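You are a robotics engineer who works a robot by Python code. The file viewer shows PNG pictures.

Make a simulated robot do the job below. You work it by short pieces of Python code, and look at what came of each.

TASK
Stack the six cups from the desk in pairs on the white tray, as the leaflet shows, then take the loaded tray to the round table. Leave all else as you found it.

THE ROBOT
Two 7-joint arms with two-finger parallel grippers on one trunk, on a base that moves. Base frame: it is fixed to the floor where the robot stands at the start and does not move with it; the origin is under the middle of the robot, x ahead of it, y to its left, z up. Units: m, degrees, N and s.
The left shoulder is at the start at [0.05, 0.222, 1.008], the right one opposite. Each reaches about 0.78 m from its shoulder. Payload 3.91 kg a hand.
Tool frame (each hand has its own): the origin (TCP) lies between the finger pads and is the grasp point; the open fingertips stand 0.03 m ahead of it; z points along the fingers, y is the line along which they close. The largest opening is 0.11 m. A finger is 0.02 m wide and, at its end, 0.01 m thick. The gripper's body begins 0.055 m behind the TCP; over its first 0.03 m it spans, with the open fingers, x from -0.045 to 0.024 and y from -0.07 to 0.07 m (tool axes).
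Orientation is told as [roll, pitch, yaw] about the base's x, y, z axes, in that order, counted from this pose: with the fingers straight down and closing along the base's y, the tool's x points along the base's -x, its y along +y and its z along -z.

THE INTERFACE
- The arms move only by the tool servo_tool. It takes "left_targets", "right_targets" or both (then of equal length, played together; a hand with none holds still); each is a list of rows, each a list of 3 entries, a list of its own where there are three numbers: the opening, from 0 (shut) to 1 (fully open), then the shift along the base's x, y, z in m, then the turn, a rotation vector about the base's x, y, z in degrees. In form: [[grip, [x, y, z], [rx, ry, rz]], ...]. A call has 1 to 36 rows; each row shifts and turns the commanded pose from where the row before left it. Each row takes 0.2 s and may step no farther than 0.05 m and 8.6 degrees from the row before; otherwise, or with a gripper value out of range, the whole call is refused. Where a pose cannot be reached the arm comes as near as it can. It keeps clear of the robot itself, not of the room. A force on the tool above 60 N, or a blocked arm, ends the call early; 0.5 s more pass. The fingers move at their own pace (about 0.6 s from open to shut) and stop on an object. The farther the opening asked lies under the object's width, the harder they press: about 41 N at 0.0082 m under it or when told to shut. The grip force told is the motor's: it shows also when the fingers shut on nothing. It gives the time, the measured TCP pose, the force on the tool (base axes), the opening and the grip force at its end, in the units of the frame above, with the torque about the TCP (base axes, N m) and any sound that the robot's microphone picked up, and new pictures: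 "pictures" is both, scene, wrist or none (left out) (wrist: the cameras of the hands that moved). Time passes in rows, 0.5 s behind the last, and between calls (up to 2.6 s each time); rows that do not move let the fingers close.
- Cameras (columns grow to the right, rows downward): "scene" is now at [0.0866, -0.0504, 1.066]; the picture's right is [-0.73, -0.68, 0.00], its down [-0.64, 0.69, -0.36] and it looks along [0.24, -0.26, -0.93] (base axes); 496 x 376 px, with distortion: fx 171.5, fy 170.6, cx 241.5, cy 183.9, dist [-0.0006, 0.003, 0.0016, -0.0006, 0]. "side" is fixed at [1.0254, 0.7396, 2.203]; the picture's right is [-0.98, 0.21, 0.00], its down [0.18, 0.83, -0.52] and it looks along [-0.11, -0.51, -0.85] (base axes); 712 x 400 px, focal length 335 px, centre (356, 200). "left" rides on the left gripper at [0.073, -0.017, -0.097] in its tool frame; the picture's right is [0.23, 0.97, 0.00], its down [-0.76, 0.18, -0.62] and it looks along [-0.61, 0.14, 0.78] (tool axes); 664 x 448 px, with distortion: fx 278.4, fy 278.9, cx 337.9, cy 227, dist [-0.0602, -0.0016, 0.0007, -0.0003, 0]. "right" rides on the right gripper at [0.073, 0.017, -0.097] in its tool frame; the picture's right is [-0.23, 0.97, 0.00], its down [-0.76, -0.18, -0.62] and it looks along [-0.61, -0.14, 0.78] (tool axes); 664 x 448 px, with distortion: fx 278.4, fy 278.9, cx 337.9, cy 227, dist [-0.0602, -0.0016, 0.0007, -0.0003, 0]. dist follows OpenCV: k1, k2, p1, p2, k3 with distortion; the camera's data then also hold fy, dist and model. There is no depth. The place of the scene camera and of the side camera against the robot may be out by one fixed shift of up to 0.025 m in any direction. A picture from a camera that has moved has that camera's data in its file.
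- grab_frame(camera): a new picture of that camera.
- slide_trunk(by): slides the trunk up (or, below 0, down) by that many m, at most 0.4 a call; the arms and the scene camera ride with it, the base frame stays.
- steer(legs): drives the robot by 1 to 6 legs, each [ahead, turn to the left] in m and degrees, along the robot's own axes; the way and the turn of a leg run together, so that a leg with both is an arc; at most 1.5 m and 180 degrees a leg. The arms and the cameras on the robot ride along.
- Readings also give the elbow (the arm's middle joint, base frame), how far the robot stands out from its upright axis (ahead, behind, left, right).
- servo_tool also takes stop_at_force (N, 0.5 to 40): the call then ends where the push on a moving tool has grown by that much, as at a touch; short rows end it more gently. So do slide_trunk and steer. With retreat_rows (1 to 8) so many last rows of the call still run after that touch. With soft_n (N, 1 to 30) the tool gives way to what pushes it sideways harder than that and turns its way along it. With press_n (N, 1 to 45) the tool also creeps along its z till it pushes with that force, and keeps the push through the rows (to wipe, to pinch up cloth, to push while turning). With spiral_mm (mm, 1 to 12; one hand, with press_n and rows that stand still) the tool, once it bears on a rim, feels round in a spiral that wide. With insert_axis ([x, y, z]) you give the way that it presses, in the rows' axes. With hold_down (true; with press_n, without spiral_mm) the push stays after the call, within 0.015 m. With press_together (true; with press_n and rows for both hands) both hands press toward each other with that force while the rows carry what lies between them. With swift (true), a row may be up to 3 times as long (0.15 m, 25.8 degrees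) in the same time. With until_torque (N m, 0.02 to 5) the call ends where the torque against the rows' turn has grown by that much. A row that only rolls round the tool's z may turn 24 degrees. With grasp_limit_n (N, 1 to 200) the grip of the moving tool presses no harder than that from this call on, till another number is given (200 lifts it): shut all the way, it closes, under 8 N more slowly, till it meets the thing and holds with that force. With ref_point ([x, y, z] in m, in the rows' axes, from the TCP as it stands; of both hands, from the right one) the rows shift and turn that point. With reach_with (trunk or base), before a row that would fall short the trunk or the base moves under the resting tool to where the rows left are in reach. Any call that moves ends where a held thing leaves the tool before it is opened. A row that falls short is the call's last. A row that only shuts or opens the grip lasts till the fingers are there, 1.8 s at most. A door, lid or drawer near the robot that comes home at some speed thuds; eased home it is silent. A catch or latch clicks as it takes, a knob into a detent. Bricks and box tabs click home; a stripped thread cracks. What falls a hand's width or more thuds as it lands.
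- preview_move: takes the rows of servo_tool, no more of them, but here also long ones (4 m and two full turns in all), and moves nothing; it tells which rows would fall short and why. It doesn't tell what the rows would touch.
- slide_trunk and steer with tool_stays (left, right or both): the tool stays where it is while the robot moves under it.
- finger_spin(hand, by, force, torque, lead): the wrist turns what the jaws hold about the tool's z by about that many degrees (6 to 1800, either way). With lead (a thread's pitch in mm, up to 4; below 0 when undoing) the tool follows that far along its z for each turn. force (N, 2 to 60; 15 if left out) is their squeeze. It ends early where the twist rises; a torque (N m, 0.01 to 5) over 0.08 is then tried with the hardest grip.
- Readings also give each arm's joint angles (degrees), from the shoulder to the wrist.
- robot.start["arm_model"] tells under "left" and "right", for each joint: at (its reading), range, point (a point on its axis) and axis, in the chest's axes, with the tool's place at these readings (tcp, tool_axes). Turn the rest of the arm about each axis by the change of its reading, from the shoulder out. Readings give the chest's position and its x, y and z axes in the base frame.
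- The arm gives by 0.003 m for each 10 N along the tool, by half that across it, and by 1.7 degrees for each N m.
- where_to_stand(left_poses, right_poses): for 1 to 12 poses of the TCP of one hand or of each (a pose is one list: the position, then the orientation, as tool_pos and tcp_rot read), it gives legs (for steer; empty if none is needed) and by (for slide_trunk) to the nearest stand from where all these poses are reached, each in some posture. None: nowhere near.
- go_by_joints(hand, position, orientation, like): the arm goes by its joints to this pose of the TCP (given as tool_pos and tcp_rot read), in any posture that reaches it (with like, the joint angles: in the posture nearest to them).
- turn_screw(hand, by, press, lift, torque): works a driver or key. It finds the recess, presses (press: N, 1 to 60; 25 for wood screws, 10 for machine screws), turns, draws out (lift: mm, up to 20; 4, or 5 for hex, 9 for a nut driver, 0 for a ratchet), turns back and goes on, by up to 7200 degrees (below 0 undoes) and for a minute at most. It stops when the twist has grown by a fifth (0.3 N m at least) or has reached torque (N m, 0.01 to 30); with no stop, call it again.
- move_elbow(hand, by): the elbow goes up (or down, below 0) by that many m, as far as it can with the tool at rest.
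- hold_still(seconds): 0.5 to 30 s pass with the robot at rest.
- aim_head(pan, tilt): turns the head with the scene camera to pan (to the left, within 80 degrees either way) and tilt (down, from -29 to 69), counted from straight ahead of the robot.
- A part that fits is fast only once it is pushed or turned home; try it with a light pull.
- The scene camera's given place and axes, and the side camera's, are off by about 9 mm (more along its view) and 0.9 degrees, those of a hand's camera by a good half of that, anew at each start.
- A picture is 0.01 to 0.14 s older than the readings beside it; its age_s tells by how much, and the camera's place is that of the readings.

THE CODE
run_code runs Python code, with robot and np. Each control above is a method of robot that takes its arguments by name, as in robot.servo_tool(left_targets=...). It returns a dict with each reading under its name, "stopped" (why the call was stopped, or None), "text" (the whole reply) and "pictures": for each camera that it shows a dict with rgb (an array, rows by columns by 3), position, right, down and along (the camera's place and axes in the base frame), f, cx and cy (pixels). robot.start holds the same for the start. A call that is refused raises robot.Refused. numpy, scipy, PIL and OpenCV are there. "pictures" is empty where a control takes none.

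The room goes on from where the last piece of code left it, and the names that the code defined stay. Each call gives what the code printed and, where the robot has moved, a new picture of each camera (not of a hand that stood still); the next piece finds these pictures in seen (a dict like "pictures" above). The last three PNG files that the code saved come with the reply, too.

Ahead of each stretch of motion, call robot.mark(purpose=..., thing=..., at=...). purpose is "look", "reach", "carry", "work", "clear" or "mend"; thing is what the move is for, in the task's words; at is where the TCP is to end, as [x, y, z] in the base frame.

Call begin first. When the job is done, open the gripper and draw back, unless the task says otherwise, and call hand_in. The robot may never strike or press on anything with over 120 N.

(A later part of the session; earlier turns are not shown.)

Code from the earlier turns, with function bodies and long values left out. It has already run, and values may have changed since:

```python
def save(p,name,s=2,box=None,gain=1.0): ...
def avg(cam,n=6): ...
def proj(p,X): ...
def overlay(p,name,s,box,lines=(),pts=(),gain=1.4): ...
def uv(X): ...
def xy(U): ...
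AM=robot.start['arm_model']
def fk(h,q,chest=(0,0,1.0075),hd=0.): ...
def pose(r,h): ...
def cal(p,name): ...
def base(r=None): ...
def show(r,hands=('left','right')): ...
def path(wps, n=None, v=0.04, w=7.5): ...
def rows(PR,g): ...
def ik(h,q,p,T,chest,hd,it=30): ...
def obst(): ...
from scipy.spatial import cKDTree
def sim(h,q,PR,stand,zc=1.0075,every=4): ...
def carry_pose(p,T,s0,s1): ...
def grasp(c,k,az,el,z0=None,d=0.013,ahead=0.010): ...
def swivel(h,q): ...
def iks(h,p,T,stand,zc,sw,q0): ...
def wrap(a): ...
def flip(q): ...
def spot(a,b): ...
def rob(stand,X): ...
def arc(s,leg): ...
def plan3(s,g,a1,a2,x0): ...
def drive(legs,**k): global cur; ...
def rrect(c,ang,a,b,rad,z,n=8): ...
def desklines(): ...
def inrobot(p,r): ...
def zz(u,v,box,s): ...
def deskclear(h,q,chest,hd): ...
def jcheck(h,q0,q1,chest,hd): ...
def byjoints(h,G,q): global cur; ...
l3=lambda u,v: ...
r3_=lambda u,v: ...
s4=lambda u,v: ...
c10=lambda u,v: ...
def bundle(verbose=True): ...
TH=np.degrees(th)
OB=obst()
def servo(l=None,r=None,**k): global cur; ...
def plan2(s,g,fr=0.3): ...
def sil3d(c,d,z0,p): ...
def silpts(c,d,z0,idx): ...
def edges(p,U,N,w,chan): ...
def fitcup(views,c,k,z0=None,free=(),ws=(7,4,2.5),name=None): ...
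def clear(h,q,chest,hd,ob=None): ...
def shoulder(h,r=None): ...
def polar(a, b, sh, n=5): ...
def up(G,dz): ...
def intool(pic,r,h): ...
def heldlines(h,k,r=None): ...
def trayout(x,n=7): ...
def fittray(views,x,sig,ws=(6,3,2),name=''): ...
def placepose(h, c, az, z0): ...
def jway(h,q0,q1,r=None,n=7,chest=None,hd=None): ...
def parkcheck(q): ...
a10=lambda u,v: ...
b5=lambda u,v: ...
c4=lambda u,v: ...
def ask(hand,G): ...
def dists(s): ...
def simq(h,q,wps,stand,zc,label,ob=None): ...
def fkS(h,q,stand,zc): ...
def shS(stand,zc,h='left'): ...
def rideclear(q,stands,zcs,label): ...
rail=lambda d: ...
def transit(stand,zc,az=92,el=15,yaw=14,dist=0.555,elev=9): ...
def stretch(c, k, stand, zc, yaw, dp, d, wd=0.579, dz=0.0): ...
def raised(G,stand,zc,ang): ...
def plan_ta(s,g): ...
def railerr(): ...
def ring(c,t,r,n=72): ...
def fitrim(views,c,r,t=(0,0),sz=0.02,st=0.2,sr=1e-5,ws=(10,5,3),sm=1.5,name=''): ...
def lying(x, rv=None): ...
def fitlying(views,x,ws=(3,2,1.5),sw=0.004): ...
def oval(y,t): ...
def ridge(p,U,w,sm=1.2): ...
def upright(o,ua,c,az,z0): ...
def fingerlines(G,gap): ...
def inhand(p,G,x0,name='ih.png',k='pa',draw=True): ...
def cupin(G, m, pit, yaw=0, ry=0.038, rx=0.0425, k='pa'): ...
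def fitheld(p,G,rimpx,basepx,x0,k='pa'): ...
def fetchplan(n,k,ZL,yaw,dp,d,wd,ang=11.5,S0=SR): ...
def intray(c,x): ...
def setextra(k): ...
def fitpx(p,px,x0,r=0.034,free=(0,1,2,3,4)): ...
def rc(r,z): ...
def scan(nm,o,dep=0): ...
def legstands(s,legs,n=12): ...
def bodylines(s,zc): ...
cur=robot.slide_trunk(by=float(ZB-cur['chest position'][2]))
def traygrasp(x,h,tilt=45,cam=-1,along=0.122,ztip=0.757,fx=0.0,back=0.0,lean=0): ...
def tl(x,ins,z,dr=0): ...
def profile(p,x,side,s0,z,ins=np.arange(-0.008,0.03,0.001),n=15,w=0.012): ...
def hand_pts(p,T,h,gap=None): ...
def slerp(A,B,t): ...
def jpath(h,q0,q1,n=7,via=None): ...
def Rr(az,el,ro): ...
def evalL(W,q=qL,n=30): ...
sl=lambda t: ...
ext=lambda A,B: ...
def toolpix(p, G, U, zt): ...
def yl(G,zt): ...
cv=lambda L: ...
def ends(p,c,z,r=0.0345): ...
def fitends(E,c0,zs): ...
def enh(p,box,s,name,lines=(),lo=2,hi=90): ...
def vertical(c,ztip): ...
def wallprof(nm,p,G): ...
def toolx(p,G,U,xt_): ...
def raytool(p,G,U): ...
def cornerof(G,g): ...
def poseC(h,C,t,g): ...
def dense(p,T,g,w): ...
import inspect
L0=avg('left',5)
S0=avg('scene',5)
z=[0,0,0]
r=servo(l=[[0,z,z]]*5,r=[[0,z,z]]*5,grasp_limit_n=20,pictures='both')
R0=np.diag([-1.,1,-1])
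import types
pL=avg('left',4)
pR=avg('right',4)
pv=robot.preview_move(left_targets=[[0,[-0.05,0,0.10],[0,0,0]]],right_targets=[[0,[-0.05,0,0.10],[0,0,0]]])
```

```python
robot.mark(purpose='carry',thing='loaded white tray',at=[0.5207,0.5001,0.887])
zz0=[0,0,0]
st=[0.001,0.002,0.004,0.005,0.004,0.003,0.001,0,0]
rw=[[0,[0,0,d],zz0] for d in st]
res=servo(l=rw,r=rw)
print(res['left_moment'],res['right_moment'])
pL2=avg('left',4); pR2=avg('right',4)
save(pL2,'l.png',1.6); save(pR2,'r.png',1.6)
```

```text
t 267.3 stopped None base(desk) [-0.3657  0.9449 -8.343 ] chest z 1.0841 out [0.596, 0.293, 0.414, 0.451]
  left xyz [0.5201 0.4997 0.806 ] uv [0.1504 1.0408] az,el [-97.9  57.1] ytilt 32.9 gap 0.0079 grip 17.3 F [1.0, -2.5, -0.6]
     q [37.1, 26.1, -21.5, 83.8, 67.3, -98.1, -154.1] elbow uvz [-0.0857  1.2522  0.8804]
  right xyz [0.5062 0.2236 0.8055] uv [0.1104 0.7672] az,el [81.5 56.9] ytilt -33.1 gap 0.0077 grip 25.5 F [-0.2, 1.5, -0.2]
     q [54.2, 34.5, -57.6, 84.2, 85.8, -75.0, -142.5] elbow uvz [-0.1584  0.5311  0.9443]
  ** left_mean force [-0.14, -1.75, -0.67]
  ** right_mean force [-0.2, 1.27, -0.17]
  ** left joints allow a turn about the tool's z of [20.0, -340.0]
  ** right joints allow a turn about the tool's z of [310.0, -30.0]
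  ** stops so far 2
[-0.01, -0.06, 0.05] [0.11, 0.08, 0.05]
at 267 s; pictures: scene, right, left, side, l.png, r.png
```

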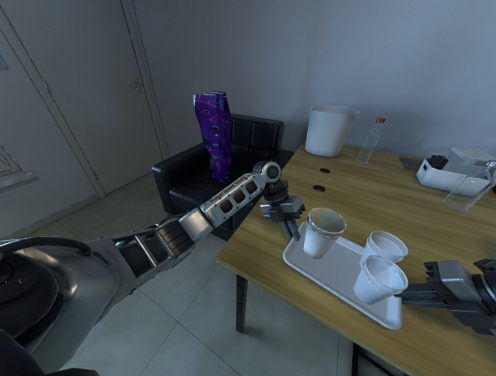

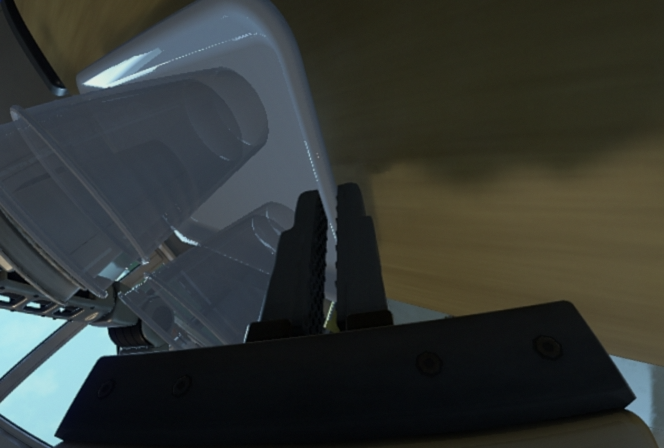

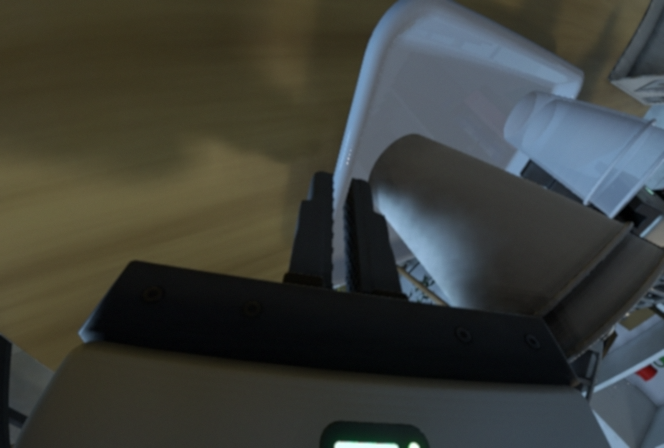

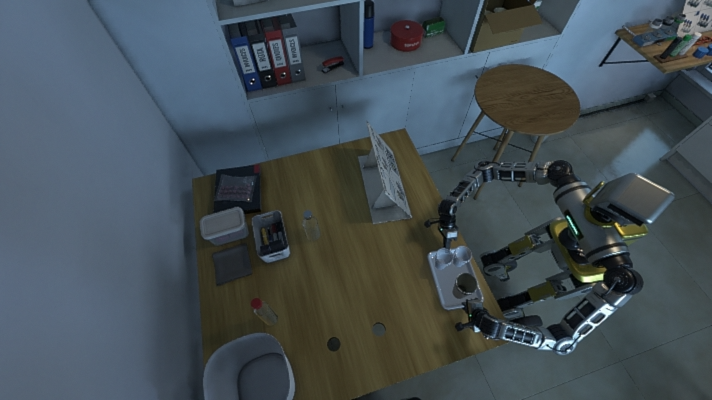

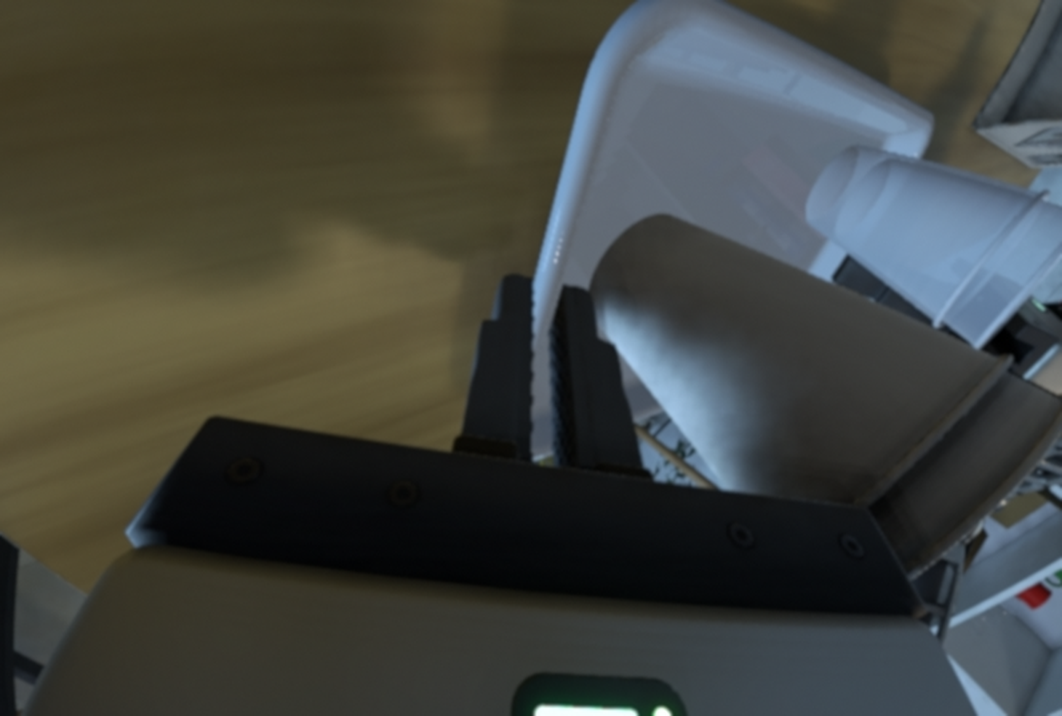

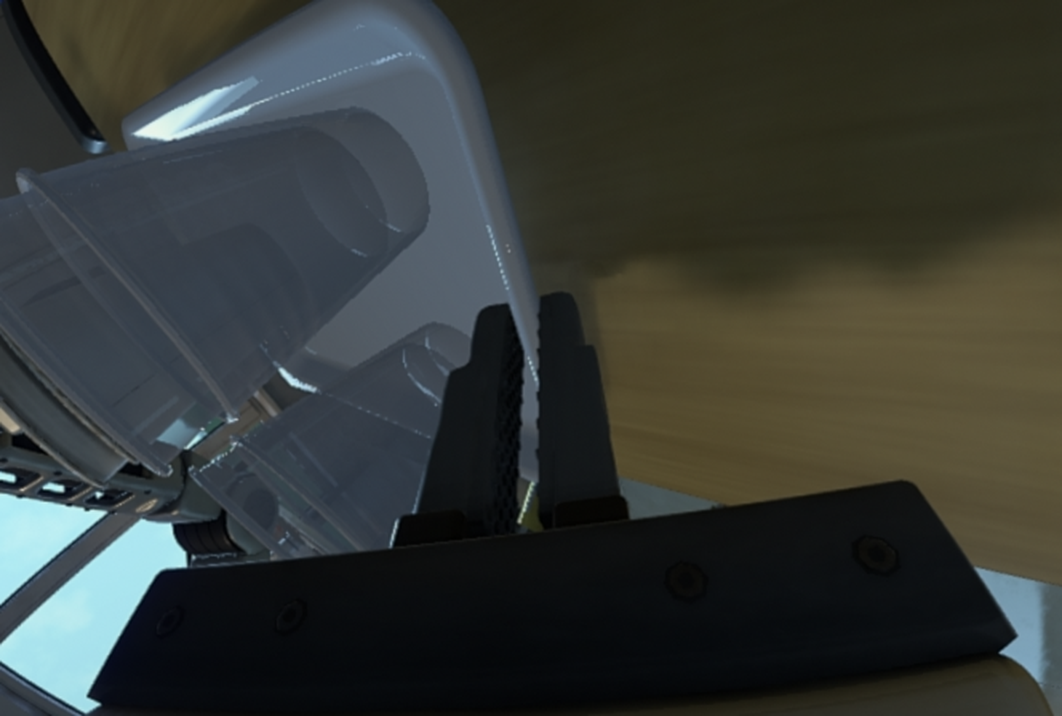

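```python
print(AM['left']['range'],AM['right']['range'])
s0=base(); 
for h in ('left','right'):
    p,T=pose(cur,h); q=np.array(cur[h+'_joint angles'])
    for dz in (0.025,0.05,0.08):
        q1,e=ik(h,q,p+[0,0,dz],T,np.array(cur['chest position']),s0[2]+TH); print(h,dz,np.round(q1),round(e,4))
# points of arms in robot frame
def armpts(h):
    q=np.array(cur[h+'_joint angles']); a,B,P,A=fk(h,q,np.array(cur['chest position']),s0[2]+TH)
    camp=a+B@np.array([0.073,0,-0.097]); pts=[a,camp,camp+0.03*B[:,0]]+list(P)
    return np.array(pts)
def torob(X,s):
    a=np.radians(s[2]); d=uv(X)-s[:2]; return d@np.array([[np.cos(a),-np.sin(a)],[np.sin(a),np.cos(a)]])
def fromrob(Y,s):
    a=np.radians(s[2]); return s[:2]+Y@np.array([[np.cos(a),np.sin(a)],[-np.sin(a),np.cos(a)]])
APL,APR=armpts('left'),armpts('right')
print(np.c_[torob(APL,s0),APL[:,2]].round(3)); print(np.c_[torob(APR,s0),APR[:,2]].round(3))
print(OB)
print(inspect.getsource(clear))
```

```text
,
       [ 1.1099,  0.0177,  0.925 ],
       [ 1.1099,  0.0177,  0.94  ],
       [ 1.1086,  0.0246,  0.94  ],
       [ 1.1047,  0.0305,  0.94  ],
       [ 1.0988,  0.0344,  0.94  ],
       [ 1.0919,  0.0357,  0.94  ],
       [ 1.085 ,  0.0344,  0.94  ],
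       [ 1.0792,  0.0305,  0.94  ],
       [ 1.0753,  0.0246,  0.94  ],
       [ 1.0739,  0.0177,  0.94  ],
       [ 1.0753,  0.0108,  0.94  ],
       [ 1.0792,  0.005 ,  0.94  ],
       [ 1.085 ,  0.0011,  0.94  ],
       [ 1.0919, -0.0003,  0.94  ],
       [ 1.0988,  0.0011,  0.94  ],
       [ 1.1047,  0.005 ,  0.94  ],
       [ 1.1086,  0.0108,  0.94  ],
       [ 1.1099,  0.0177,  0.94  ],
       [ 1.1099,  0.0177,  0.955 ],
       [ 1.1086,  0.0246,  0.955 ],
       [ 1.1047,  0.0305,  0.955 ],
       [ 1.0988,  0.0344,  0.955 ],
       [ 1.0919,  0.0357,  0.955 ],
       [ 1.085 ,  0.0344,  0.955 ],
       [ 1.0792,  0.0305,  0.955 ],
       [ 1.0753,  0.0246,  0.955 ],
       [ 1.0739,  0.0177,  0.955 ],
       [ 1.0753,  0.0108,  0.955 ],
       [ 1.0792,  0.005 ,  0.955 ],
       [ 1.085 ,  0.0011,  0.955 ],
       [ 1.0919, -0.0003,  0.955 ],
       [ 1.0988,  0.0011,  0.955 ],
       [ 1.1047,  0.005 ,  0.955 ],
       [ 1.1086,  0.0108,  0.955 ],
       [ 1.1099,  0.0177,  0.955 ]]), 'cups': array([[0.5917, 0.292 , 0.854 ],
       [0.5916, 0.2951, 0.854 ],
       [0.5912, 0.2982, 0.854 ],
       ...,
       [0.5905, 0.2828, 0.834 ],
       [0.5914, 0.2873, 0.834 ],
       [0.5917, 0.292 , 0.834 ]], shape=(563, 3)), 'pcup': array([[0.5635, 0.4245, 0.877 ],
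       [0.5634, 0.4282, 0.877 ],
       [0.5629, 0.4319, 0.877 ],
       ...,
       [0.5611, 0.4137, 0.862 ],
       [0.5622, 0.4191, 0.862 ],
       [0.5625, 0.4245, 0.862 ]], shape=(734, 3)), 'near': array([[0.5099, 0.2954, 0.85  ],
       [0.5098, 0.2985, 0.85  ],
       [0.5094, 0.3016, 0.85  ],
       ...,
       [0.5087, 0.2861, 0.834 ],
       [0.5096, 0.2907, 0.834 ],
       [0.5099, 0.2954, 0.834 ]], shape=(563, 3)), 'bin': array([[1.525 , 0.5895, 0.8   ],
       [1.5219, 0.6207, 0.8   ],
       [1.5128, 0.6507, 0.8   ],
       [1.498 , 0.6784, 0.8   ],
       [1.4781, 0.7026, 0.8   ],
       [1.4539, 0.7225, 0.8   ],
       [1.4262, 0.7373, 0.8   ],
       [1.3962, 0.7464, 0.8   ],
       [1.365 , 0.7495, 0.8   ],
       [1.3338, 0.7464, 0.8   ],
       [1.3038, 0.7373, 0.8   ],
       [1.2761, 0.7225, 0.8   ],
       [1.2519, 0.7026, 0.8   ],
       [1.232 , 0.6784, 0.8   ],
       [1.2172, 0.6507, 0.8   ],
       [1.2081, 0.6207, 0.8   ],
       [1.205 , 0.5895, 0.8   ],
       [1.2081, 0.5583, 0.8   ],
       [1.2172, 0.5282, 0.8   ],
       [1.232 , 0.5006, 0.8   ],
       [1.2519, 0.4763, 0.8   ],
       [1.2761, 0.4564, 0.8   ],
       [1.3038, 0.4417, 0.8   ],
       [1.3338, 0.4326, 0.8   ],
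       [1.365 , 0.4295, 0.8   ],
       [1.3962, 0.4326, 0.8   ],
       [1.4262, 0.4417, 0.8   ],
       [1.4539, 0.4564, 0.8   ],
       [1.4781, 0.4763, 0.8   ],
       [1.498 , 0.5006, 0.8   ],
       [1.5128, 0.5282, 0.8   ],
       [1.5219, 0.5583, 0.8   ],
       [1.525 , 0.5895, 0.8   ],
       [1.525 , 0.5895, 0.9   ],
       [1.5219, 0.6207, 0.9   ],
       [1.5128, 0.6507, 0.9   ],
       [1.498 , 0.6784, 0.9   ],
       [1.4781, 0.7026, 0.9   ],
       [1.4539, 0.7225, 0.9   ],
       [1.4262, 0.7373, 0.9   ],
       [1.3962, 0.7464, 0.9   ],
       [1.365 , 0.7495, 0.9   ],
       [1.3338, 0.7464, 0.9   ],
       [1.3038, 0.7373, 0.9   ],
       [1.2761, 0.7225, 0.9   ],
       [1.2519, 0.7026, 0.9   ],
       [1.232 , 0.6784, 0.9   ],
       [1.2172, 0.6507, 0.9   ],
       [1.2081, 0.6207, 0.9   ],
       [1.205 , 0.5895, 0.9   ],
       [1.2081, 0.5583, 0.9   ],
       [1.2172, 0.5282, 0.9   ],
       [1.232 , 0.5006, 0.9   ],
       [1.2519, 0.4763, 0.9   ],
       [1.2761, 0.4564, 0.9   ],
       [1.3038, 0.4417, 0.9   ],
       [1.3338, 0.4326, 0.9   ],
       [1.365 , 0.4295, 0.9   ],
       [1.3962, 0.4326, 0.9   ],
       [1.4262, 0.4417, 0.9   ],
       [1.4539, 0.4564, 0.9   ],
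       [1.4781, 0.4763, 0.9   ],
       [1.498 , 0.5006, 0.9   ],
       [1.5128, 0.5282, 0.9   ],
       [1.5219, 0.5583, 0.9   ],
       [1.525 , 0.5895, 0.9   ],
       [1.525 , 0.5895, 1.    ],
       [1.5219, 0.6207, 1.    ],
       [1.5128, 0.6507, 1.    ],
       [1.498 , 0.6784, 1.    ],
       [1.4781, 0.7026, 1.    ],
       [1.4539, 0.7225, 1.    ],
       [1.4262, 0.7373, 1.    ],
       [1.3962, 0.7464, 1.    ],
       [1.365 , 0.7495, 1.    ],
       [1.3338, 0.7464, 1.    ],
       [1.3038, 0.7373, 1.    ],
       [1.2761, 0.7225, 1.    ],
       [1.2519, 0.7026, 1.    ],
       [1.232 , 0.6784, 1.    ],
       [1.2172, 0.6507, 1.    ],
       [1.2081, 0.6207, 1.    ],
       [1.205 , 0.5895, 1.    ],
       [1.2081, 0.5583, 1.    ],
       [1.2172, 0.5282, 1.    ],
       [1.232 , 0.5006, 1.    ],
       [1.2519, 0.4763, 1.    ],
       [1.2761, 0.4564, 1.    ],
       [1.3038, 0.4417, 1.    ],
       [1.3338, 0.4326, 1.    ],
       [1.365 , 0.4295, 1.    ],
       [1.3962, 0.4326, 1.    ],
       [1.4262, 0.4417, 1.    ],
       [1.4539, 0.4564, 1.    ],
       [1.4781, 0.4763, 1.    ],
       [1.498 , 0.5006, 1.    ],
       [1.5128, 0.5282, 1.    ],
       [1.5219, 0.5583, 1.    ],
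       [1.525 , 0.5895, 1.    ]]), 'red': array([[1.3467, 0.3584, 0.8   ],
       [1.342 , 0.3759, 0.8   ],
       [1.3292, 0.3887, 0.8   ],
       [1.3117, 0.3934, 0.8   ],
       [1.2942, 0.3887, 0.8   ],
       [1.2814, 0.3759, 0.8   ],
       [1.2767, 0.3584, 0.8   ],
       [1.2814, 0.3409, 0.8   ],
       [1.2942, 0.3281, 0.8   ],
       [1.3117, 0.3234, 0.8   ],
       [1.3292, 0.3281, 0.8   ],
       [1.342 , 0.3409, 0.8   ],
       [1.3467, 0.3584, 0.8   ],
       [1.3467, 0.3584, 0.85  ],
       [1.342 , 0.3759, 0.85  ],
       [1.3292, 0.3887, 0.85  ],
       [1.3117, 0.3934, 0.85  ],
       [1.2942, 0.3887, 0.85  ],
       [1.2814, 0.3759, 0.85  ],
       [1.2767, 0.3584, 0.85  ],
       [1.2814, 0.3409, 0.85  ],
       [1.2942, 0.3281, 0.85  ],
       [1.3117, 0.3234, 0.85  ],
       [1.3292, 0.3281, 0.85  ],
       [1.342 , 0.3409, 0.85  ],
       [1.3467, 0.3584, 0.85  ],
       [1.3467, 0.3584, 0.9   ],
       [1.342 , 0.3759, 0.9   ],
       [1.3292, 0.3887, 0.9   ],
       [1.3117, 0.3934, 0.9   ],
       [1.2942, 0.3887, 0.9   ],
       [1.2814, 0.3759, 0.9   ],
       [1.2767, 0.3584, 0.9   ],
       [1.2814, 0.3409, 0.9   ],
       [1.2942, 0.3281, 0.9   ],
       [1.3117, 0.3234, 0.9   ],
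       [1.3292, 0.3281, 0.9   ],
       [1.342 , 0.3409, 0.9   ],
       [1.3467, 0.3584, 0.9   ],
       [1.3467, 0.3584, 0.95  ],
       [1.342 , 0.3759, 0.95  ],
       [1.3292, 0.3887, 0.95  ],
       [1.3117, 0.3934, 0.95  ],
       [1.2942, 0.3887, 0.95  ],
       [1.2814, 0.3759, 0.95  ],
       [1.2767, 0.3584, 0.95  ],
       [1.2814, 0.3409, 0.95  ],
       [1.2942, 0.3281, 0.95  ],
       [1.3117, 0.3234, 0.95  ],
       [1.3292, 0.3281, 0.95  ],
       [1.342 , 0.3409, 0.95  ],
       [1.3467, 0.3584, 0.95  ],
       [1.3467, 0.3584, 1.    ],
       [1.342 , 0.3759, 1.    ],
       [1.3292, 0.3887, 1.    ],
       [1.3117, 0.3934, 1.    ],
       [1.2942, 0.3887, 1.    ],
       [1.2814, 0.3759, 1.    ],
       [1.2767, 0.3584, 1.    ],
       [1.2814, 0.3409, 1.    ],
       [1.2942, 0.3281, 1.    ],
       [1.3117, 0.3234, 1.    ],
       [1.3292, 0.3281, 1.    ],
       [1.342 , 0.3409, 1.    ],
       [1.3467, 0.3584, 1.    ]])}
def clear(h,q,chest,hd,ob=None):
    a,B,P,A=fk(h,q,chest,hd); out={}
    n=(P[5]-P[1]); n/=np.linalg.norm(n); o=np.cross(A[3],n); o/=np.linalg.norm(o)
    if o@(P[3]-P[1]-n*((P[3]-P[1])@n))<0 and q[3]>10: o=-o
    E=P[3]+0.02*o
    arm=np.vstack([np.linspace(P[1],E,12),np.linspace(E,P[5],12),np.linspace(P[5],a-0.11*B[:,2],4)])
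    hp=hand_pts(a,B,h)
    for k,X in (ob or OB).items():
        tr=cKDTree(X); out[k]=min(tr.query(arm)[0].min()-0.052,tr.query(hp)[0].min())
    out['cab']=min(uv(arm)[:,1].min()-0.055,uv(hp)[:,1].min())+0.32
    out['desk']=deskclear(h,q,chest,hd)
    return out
at 267 s; pictures: none, as the robot has not moved
```

```python
print(AM['left']['range'],AM['right']['range'])
for h in ('left','right'):
    p,T=pose(cur,h); q=np.array(cur[h+'_joint angles'])
    for dz in (0.025,0.05,0.08):
        q1,e=ik(h,q,p+[0,0,dz],T,np.array(cur['chest position']),s0[2]+TH); print(h,dz,np.round(q1),round(e,4))
print(np.c_[torob(APL,s0),APL[:,2]].round(3)); print(np.c_[torob(APR,s0),APR[:,2]].round(3))
print({k:v.shape for k,v in OB.items()})
```

```text
[[-66.0, 170.0], [-23.0, 147.0], [-147.0, 147.0], [2.0, 144.0], [-164.0, 164.0], [-115.0, 115.0], [-172.0, 172.0]] [[-66.0, 170.0], [-23.0, 147.0], [-147.0, 147.0], [2.0, 144.0], [-164.0, 164.0], [-115.0, 115.0], [-172.0, 172.0]]
left 0.025 [  39.   26.  -21.   86.   68. -101. -152.] 0.0
left 0.05 [  41.   26.  -20.   87.   70. -104. -149.] 0.0
left 0.08 [  44.   26.  -20.   88.   71. -107. -146.] 0.0002
right 0.025 [  56.   36.  -57.   86.   87.  -77. -140.] 0.0
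right 0.05 [  58.   36.  -56.   88.   88.  -80. -138.] 0.0
right 0.08 [  61.   36.  -55.   89.   90.  -83. -136.] 0.0001
[[0.497 0.171 0.806]
 [0.57  0.224 0.888]
 [0.6   0.225 0.888]
 [0.053 0.157 1.084]
 [0.053 0.221 1.084]
 [0.101 0.26  1.02 ]
 [0.231 0.345 0.88 ]
 [0.322 0.329 0.897]
 [0.497 0.274 0.966]
 [0.497 0.244 0.92 ]]
[[ 0.498 -0.104  0.805]
 [ 0.571 -0.157  0.886]
 [ 0.601 -0.157  0.886]
 [ 0.053 -0.159  1.084]
 [ 0.053 -0.223  1.084]
 [ 0.112 -0.274  1.041]
 [ 0.266 -0.378  0.944]
 [ 0.348 -0.332  0.944]
 [ 0.498 -0.208  0.964]
 [ 0.498 -0.178  0.918]]
{'leaflet': (1200, 3), 'bottle': (238, 3), 'cups': (563, 3), 'pcup': (734, 3), 'near': (563, 3), 'bin': (99, 3), 'red': (65, 3)}
at 267 s; pictures: none, as the robot has not moved
```

```python
LF=uv(OB['leaflet']); print(LF.min(0),LF.max(0),OB['leaflet'][:,2].min(),OB['leaflet'][:,2].max())
TC=np.array([-0.778,0.006])
fw=np.array([np.cos(np.radians(s0[2]+TH)),np.sin(np.radians(s0[2]+TH)),0])
for pull in (0,0.03):
    qs={}
    for h in ('left','right'):
        p,T=pose(cur,h); qs[h],e=ik(h,cur[h+'_joint angles'],p+[0,0,0.075]-pull*fw,T,np.array(cur['chest position']),s0[2]+TH); print(h,pull,np.round(qs[h]))
    for leg in ([-0.08,-102],[-0.14,-100]):
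        mn={}
        for s in legstands(s0,[leg],40):
            for h in qs:
                c=clear(h,qs[h],np.r_[xy(s[:2]),1.084],s[2]+TH,{'leaflet':OB['leaflet']})
                for k in c: mn[h+k]=min(mn.get(h+k,9),c[k])
        d=TC-s[:2]
        print(leg,s,{k:round(float(v),3) for k,v in mn.items()},'table dir',np.degrees(np.arctan2(d[1],d[0])).round(1),np.linalg.norm(d).round(3))
```

```text
[0.1343 0.13  ] [0.3388 0.5639] 0.7505849980631356 1.012404818729807
left 0 [  44.   26.  -20.   88.   71. -106. -147.]
right 0 [  61.   36.  -55.   89.   90.  -82. -136.]
[-0.08, -102] [  -0.4013    1.005  -110.343 ] {'leftleaflet': 0.137, 'leftcab': 0.668, 'leftdesk': 0.085, 'rightleaflet': 0.129, 'rightcab': 0.658, 'rightdesk': 0.084} table dir -110.7 1.068
[-0.14, -100] [  -0.4302    1.0495 -108.343 ] {'leftleaflet': 0.161, 'leftcab': 0.715, 'leftdesk': 0.085, 'rightleaflet': 0.131, 'rightcab': 0.679, 'rightdesk': 0.084} table dir -108.4 1.1
left 0.03 [  39.   28.  -18.   97.   73. -107. -143.]
right 0.03 [  58.   40.  -54.   97.   89.  -81. -132.]
[-0.08, -102] [  -0.4013    1.005  -110.343 ] {'leftleaflet': 0.163, 'leftcab': 0.696, 'leftdesk': 0.085, 'rightleaflet': 0.153, 'rightcab': 0.686, 'rightdesk': 0.084} table dir -110.7 1.068
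[-0.14, -100] [  -0.4302    1.0495 -108.343 ] {'leftleaflet': 0.187, 'leftcab': 0.744, 'leftdesk': 0.085, 'rightleaflet': 0.156, 'rightcab': 0.705, 'rightdesk': 0.084} table dir -108.4 1.1
at 267 s; pictures: none, as the robot has not moved
```

```python
st=np.array([1,2.5,4,5,5,5,4,2.5,1]); st=st/st.sum()*0.08
rw=[[0,[0,0,float(d)],zz0] for d in st]
res=servo(l=rw,r=rw)
robot.mark(purpose='look',thing='loaded white tray and the way to the round table',at=cur['left_tool_pos'])
cur=robot.aim_head(pan=0,tilt=35); show(cur)
```

```text
t 269.7 stopped None base(desk) [-0.3657  0.9449 -8.343 ] chest z 1.0837 out [0.595, 0.293, 0.45, 0.456]
  left xyz [0.52   0.5    0.8863] uv [0.1503 1.0411] az,el [-98.5  57. ] ytilt 33.0 gap 0.0079 grip 17.6 F [-0.3, -2.4, -0.9]
     q [48.4, 33.4, -29.6, 87.9, 79.9, -99.4, -144.1] elbow uvz [-0.0605  1.279   0.9293]
  right xyz [0.5066 0.2249 0.8841] uv [0.1109 0.7685] az,el [81.3 56.9] ytilt -33.1 gap 0.0077 grip 25.4 F [-0.1, 2.4, 0.3]
     q [61.2, 35.5, -54.5, 88.8, 89.4, -82.6, -135.7] elbow uvz [-0.1473  0.5243  0.9708]
  ** left joints allow a turn about the tool's z of [20.0, -320.0]
  ** right joints allow a turn about the tool's z of [300.0, -30.0]
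  ** stops so far 2
t 271.1 stopped None base(desk) [-0.3657  0.9449 -8.343 ] chest z 1.0837 out [0.595, 0.293, 0.45, 0.456]
  left xyz [0.5199 0.4999 0.8863] uv [0.1502 1.041 ] az,el [-98.2  57. ] ytilt 33.0 gap 0.0079 grip 17.4 F [-0.1, -3.4, -0.9]
     q [48.4, 33.4, -29.6, 87.9, 80.0, -99.3, -144.2] elbow uvz [-0.0605  1.279   0.9293]
  right xyz [0.5063 0.2248 0.8844] uv [0.1106 0.7684] az,el [81.4 57.1] ytilt -32.9 gap 0.0077 grip 25.4 F [0.3, 3.4, 0.3]
     q [61.3, 35.5, -54.5, 88.9, 89.3, -82.7, -135.6] elbow uvz [-0.1473  0.5243  0.9708]
  ** stops so far 2
at 271 s; pictures: scene, right, left, side
```

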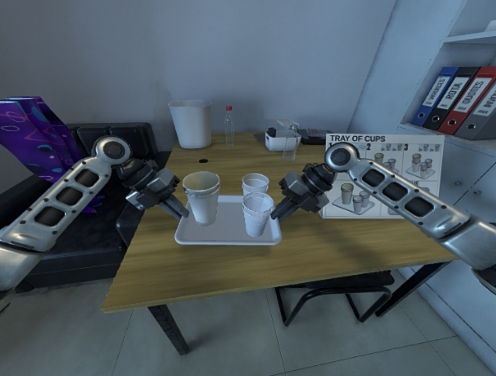

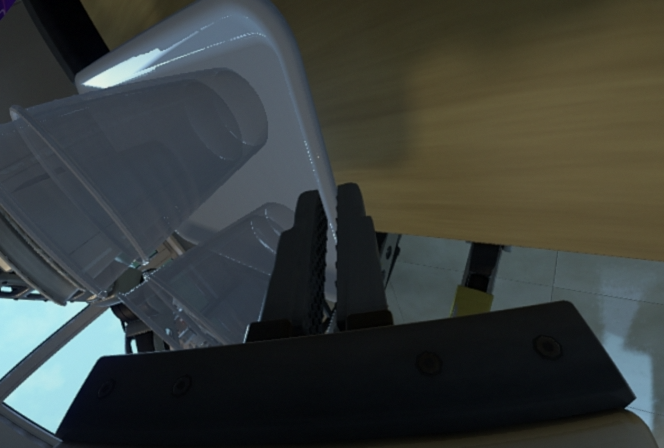

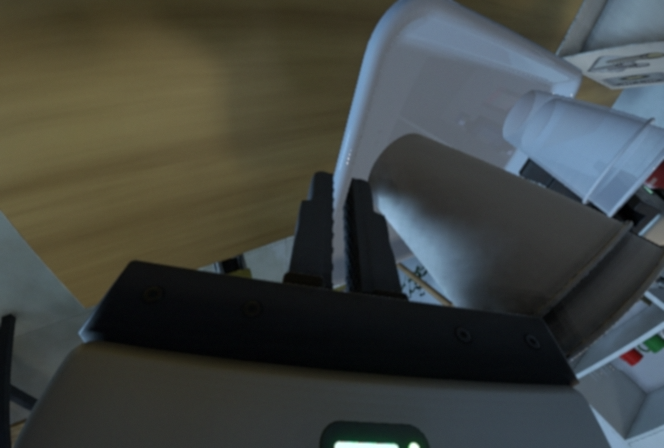

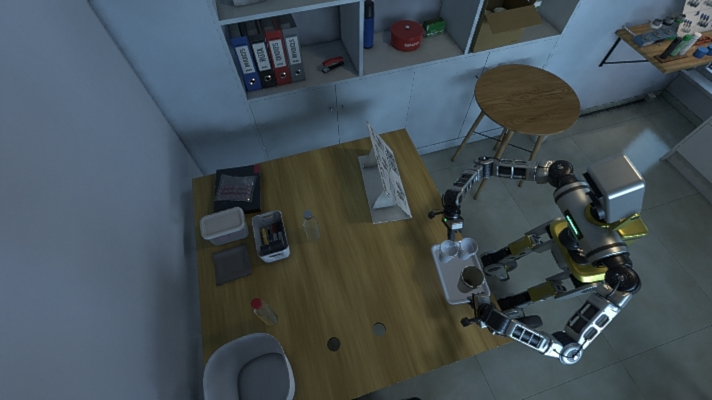

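```python
tgt=np.r_[xy(np.array([-0.76,0.06])+np.array([0.13,-0.04])),0.83]
robot.mark(purpose='carry',thing='loaded white tray to the round table',at=[float(v) for v in tgt])
res=drive([[-0.08,-104]],stop_at_force=20)
print(res['text'][-300:])
```

```text
t 285.9 stopped None base(desk) [  -0.4012    0.9996 -111.543 ] chest z 1.0837 out [0.596, 0.293, 0.45, 0.456]
  left xyz [ 0.0066 -0.1157  0.8863] uv [-0.4192  0.4769] az,el [158.7  57. ] ytilt 33.0 gap 0.0079 grip 17.5 F [-3.4, 1.1, -1.6]
     q [48.5, 33.3, -29.6, 87.8, 80.0, -99.4, -144.2] elbow uvz [-0.1401  0.6303  0.9274]
  right xyz [-0.2572 -0.038   0.8845] uv [-0.6744  0.5792] az,el [-21.7  56.9] ytilt -33.1 gap 0.0077 grip 25.2 F [2.5, -1.7, -0.3]
     q [61.2, 35.5, -54.5, 88.8, 89.4, -82.6, -135.7] elbow uvz [-0.8534  0.885   0.9745]
  ** stops so far 2
left (down, up): [-0.326, 0.157]
robot x, y, heading: [-0.0251, 0.4064, -106.1]
stands out: [0.596, 0.293, 0.45, 0.456]
chest position: [-0.0244, 0.4101, 1.0837]
chest axes: [[-0.2747, -0.9615, -0.0005], [0.9615, -0.2747, 0.0001], [-0.0002, -0.0004, 1.0]]
head pan, tilt: [-0.1, 35.0]
stops so far: 2
at 286 s; pictures: scene, right, left, side
```

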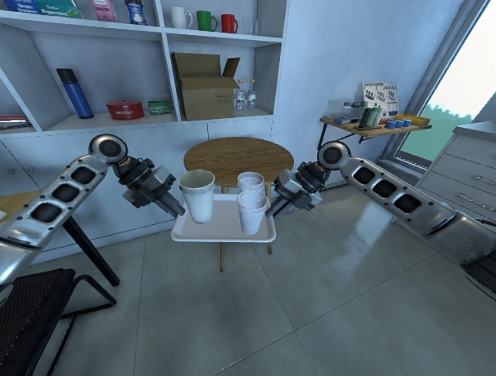

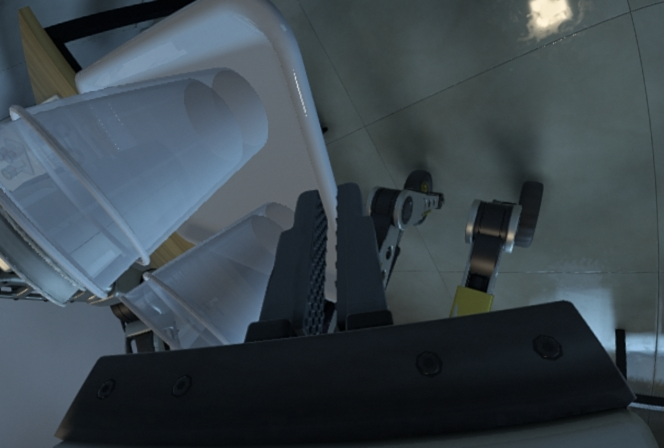

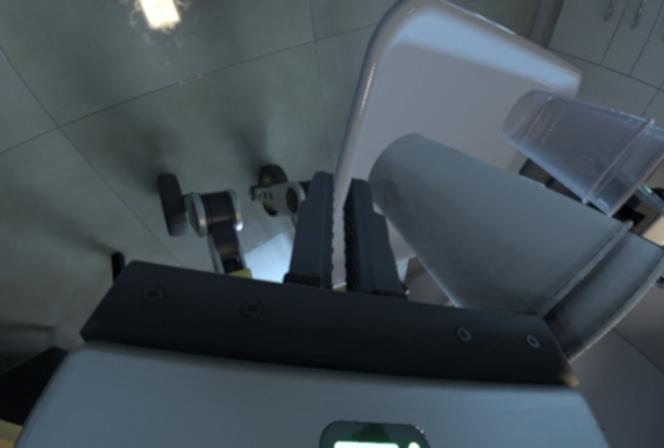

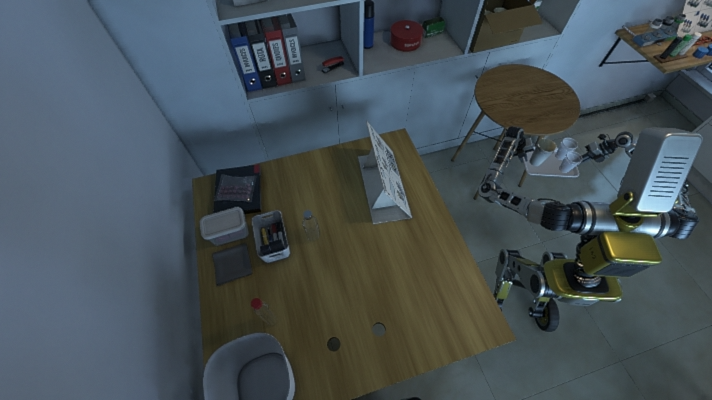

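```python
psc=cal(avg('scene',8),'scene'); psd=cal(avg('side',8),'side')
def tcirc(c,r,zv): 
    a=np.linspace(0,2*np.pi,90); return np.c_[xy(c+r*np.c_[np.cos(a),np.sin(a)]),np.full(90,zv)]
overlay(psc,'a.png',8,(170,120,310,210),lines=[tcirc(TC,0.31,0.78)],gain=1.3)
overlay(psd,'b.png',8,(460,50,600,150),lines=[tcirc(TC,0.31,0.78)],gain=1.3)
```

```text
at 286 s; pictures: a.png, b.png
```

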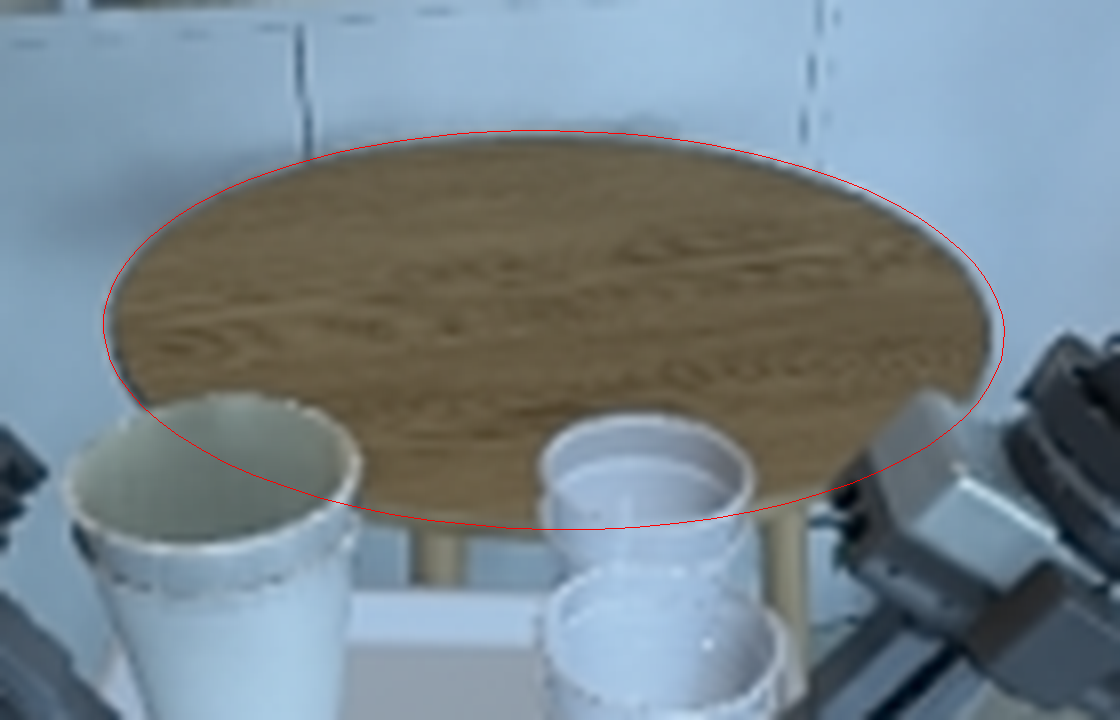

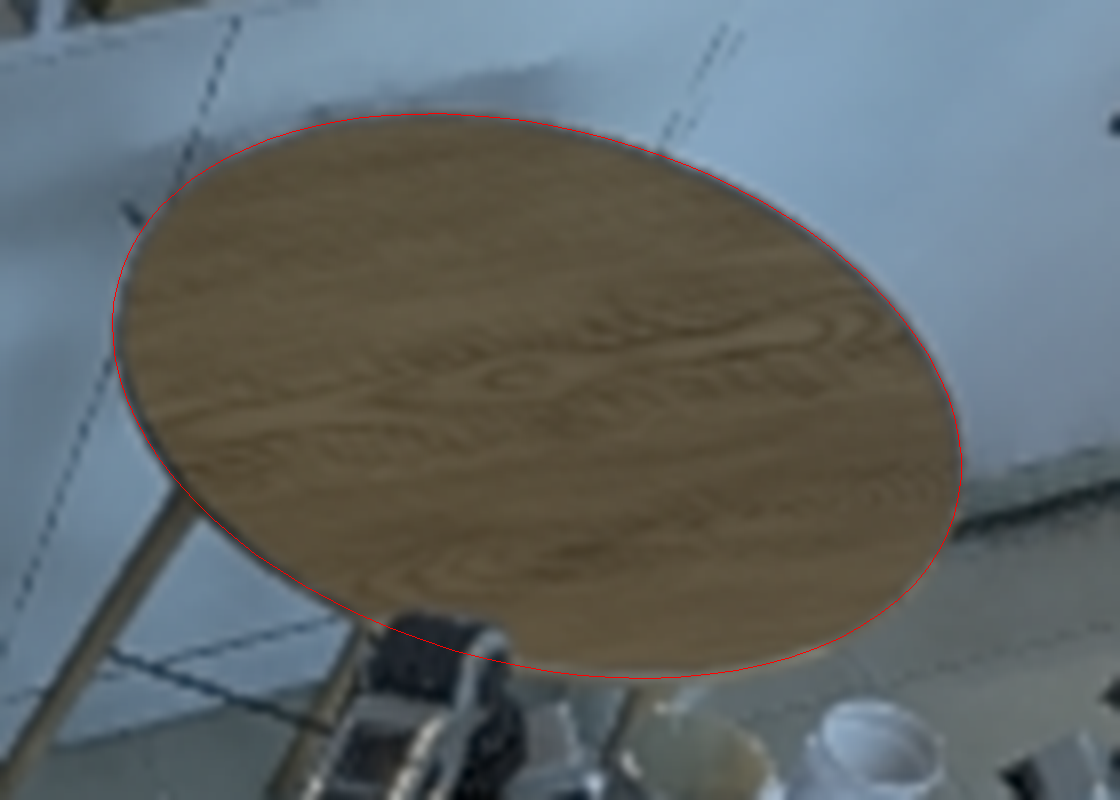

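```python
s1=base(); leg=[0.49,-2]
s2=arc(s1,leg); trc=fromrob(np.array([0.4975,0.0335]),s2)
print(s2,'tray centre',trc,'off',trc-TC,'foot',np.linalg.norm(s2[:2]-[-0.584,0.202]),'D',np.linalg.norm(s2[:2]-TC))
res=drive([leg],stop_at_force=12)
```

```text
[  -0.589     0.5471 -113.543 ] tray centre [-0.7571  0.0776] off [0.0209 0.0716] foot 0.3451066028424576 D 0.573113734810592
t 296.0 stopped None base(desk) [  -0.5865    0.55   -113.643 ] chest z 1.0836 out [0.596, 0.293, 0.45, 0.456]
  left xyz [-0.1547 -0.5848  0.8891] uv [-0.6242  0.0252] az,el [156.6  57.1] ytilt 32.9 gap 0.0079 grip 17.6 F [0.6, -0.2, -0.3]
     q [48.5, 33.3, -29.7, 87.8, 79.9, -99.4, -144.2] elbow uvz [-0.3391  0.165   0.9264]
  right xyz [-0.4164 -0.4995  0.8844] uv [-0.8767  0.1349] az,el [-23.7  56.9] ytilt -33.1 gap 0.0077 grip 25.1 F [-0.9, 0.6, -0.4]
     q [61.2, 35.4, -54.5, 88.7, 89.4, -82.6, -135.7] elbow uvz [-1.0444  0.4471  0.9742]
  ** stops so far 2
at 296 s; pictures: scene, right, left, side
```

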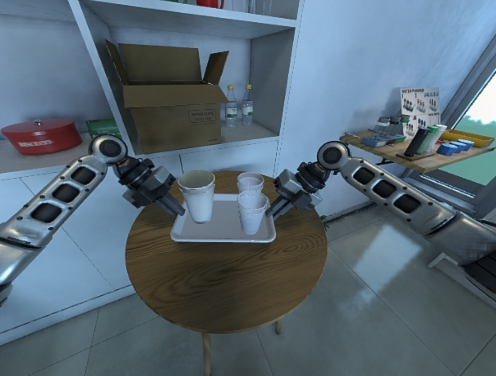

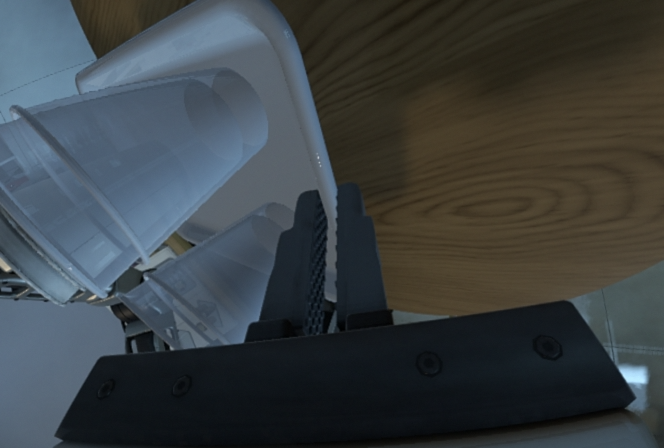

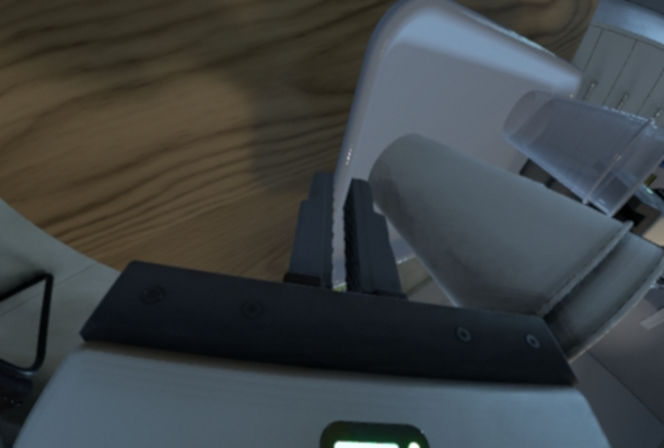

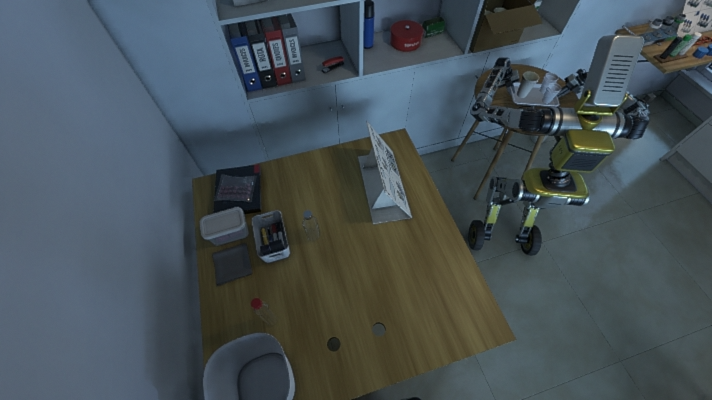

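```python
psc2=cal(avg('scene',8),'scene')
from scipy.ndimage import map_coordinates
from scipy.optimize import least_squares
def edgepts(p,c,r,zv,angs,w=6):
    a=p['rgb'].astype(float); ch=(a[...,2]-a[...,0])
    lum=a.mean(2); out=[]
    for t in angs:
        X=lambda rr:np.r_[xy(c+rr*np.array([np.cos(t),np.sin(t)])),zv]
        u0=proj(p,X(r)); tt=proj(p,np.r_[xy(c+r*np.array([np.cos(t+.01),np.sin(t+.01)])),zv])-u0; tt/=np.linalg.norm(tt)
        n=np.array([tt[1],-tt[0]]); 
        if n@(proj(p,X(r+0.02))-u0)<0: n=-n
        s=np.linspace(-w,w,49); Q=u0+np.outer(s,n)
        v=map_coordinates(a[...,2],[Q[:,1],Q[:,0]],order=1); cc=map_coordinates(ch,[Q[:,1],Q[:,0]],order=1)
        if cc[:6].mean()<-15 and cc[-6:].mean()>-3 and v[-6:].mean()-v[:6].mean()>25:
            g=np.gradient(v); k=g.argmax(); out.append(Q[k])
    return np.array(out)
angs=np.linspace(0,2*np.pi,180,endpoint=False)
E1=edgepts(psc,TC,0.305,0.775,angs,4); E2=edgepts(psc2,TC,0.305,0.775,angs,8)
print(len(E1),len(E2))
def resid(x):
    o=[]
    for p,E in ((psc,E1),(psc2,E2)):
        C=proj(p,np.c_[xy(x[:2]+x[2]*np.c_[np.cos(np.linspace(0,2*np.pi,3000)),np.sin(np.linspace(0,2*np.pi,3000))]),np.full(3000,x[3])])
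        d,i=cKDTree(C).query(E); t=C[(i+1)%2999]-C[i-1]; t/=np.linalg.norm(t,axis=1)[:,None]; e=E-C[i]
        o.append(e[:,0]*t[:,1]-e[:,1]*t[:,0])
    return np.concatenate(o)
ft=least_squares(resid,[*TC,0.305,0.775],loss='soft_l1',f_scale=0.5,diff_step=1e-3,x_scale=0.01); print(ft.x,np.median(np.abs(ft.fun)))
TCn=ft.x[:2]; RT=ft.x[2]; ZR=ft.x[3]
overlay(psc2,'a.png',4,(110,130,345,350),lines=[tcirc(TCn,RT,ZR)],gain=1.3)
pa,_=pose(cur,'left'); pb,_=pose(cur,'right'); print('tray centre',uv((pa+pb)/2),'off',uv((pa+pb)/2)-TCn)
```

```text
135 96
[-0.7823 -0.0089  0.3131  0.7699] 0.26695963009226775
tray centre [-0.7505  0.08  ] off [0.0318 0.0889]
at 296 s; pictures: a.png
```

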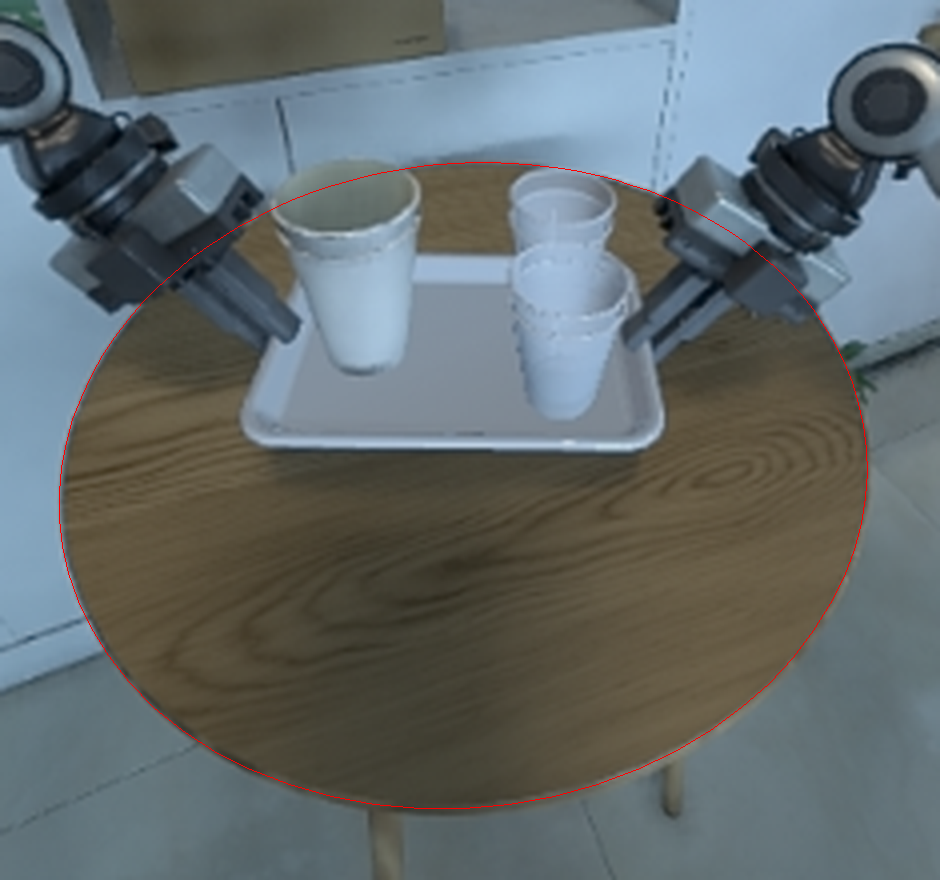

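```python
hd=np.radians(cur['robot x, y, heading'][2]); fw=np.array([np.cos(hd),np.sin(hd),0])
D=0.045*fw+[0,0,-0.058]
print(robot.preview_move(left_targets=[[0,(D+[0,0,-0.035]).tolist(),zz0]],right_targets=[[0,(D+[0,0,-0.035]).tolist(),zz0]])['text'])
robot.mark(purpose='carry',thing='loaded white tray onto the round table',at=(pa+D+[0,0,-0.02]).tolist())
wf=np.array([1,2.5,4,5,5,4,3,2,1,0.3]); wz=np.array([0.5,1.5,3,4,5,5,4.5,3.5,2.5,1.2]); wf/=wf.sum(); wz/=wz.sum()
rw=[[0,(0.045*a*fw+[0,0,-0.058*b]).tolist(),zz0] for a,b in zip(wf,wz)]
res=servo(l=rw,r=rw)
rw=[[0,[0,0,-0.0015],zz0]]*28
res=servo(l=rw,r=rw,stop_at_force=3.5)
print(res['text'][-250:])
```

```text
every row is in reach
t 298.4 stopped None base(desk) [  -0.5865    0.5499 -113.643 ] chest z 1.0836 out [0.64, 0.293, 0.422, 0.423]
  left xyz [-0.1695 -0.6262  0.8299] uv [-0.6429 -0.0146] az,el [156.6  57.1] ytilt 32.9 gap 0.0079 grip 18.0 F [1.1, -0.3, -0.7]
     q [50.5, 27.7, -33.4, 70.4, 75.3, -93.2, -156.2] elbow uvz [-0.3699  0.1637  0.9253]
  right xyz [-0.4298 -0.5416  0.8258] uv [-0.894   0.0943] az,el [-23.6  56.8] ytilt -33.2 gap 0.0077 grip 25.6 F [-1.8, -0.2, -0.9]
     q [60.0, 28.2, -56.1, 71.2, 86.9, -79.1, -148.0] elbow uvz [-1.0207  0.4223  0.9617]
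  ** left joints allow a turn about the tool's z of [10.0, -340.0]
  ** right joints allow a turn about the tool's z of [320.0, -20.0]
  ** stops so far 2
t 300.8 stopped stopped in row 9 (right hand): the force on the tool changed by as much as was asked; the commanded pose now lies on the row's line, as far along as the tool got base(desk) [  -0.5865    0.5499 -113.643 ] chest z 1.0836 out [0.641, 0.293, 0.42, 0.421]
  left xyz [-0.1691 -0.6268  0.8185] uv [-0.6426 -0.0153] az,el [157.  57.] ytilt 33.0 gap 0.0079 grip 17.6 F [0.5, 0.3, -1.2]
     q [49.8, 27.5, -33.7, 69.6, 74.8, -92.1, -157.2] elbow uvz [-0.3729  0.1674  0.9213]
  right xyz [-0.4296 -0.5415  0.8168] uv [-0.8938  0.0943] az,el [-23.6  56.8] ytilt -33.2 gap 0.0077 grip 25.5 F [-0.3, -0.3, 0.4]
     q [59.2, 27.9, -56.2, 70.4, 86.5, -78.3, -149.0] elbow uvz [-1.0168  0.4231  0.9531]
  ** left joints allow a turn about the tool's z of [10.0, -340.0]
  ** right joints allow a turn about the tool's z of [320.0, -20.0]
  ** stops so far 2
  ** stopped in row 9 (right hand) the force on the tool changed by as much as was asked; the commanded pose now lies on the row's line, as far along as the tool got
], [0.9512, -0.3085, 0.0], [0.0, 0.0, 1.0]]
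head pan, tilt: [-0.1, 35.0]
stops so far: 2
stopped in row 9 (right hand): the force on the tool changed by as much as was asked; the commanded pose now lies on the row's line, as far along as the tool got
at 301 s; pictures: scene, right, left, side
```

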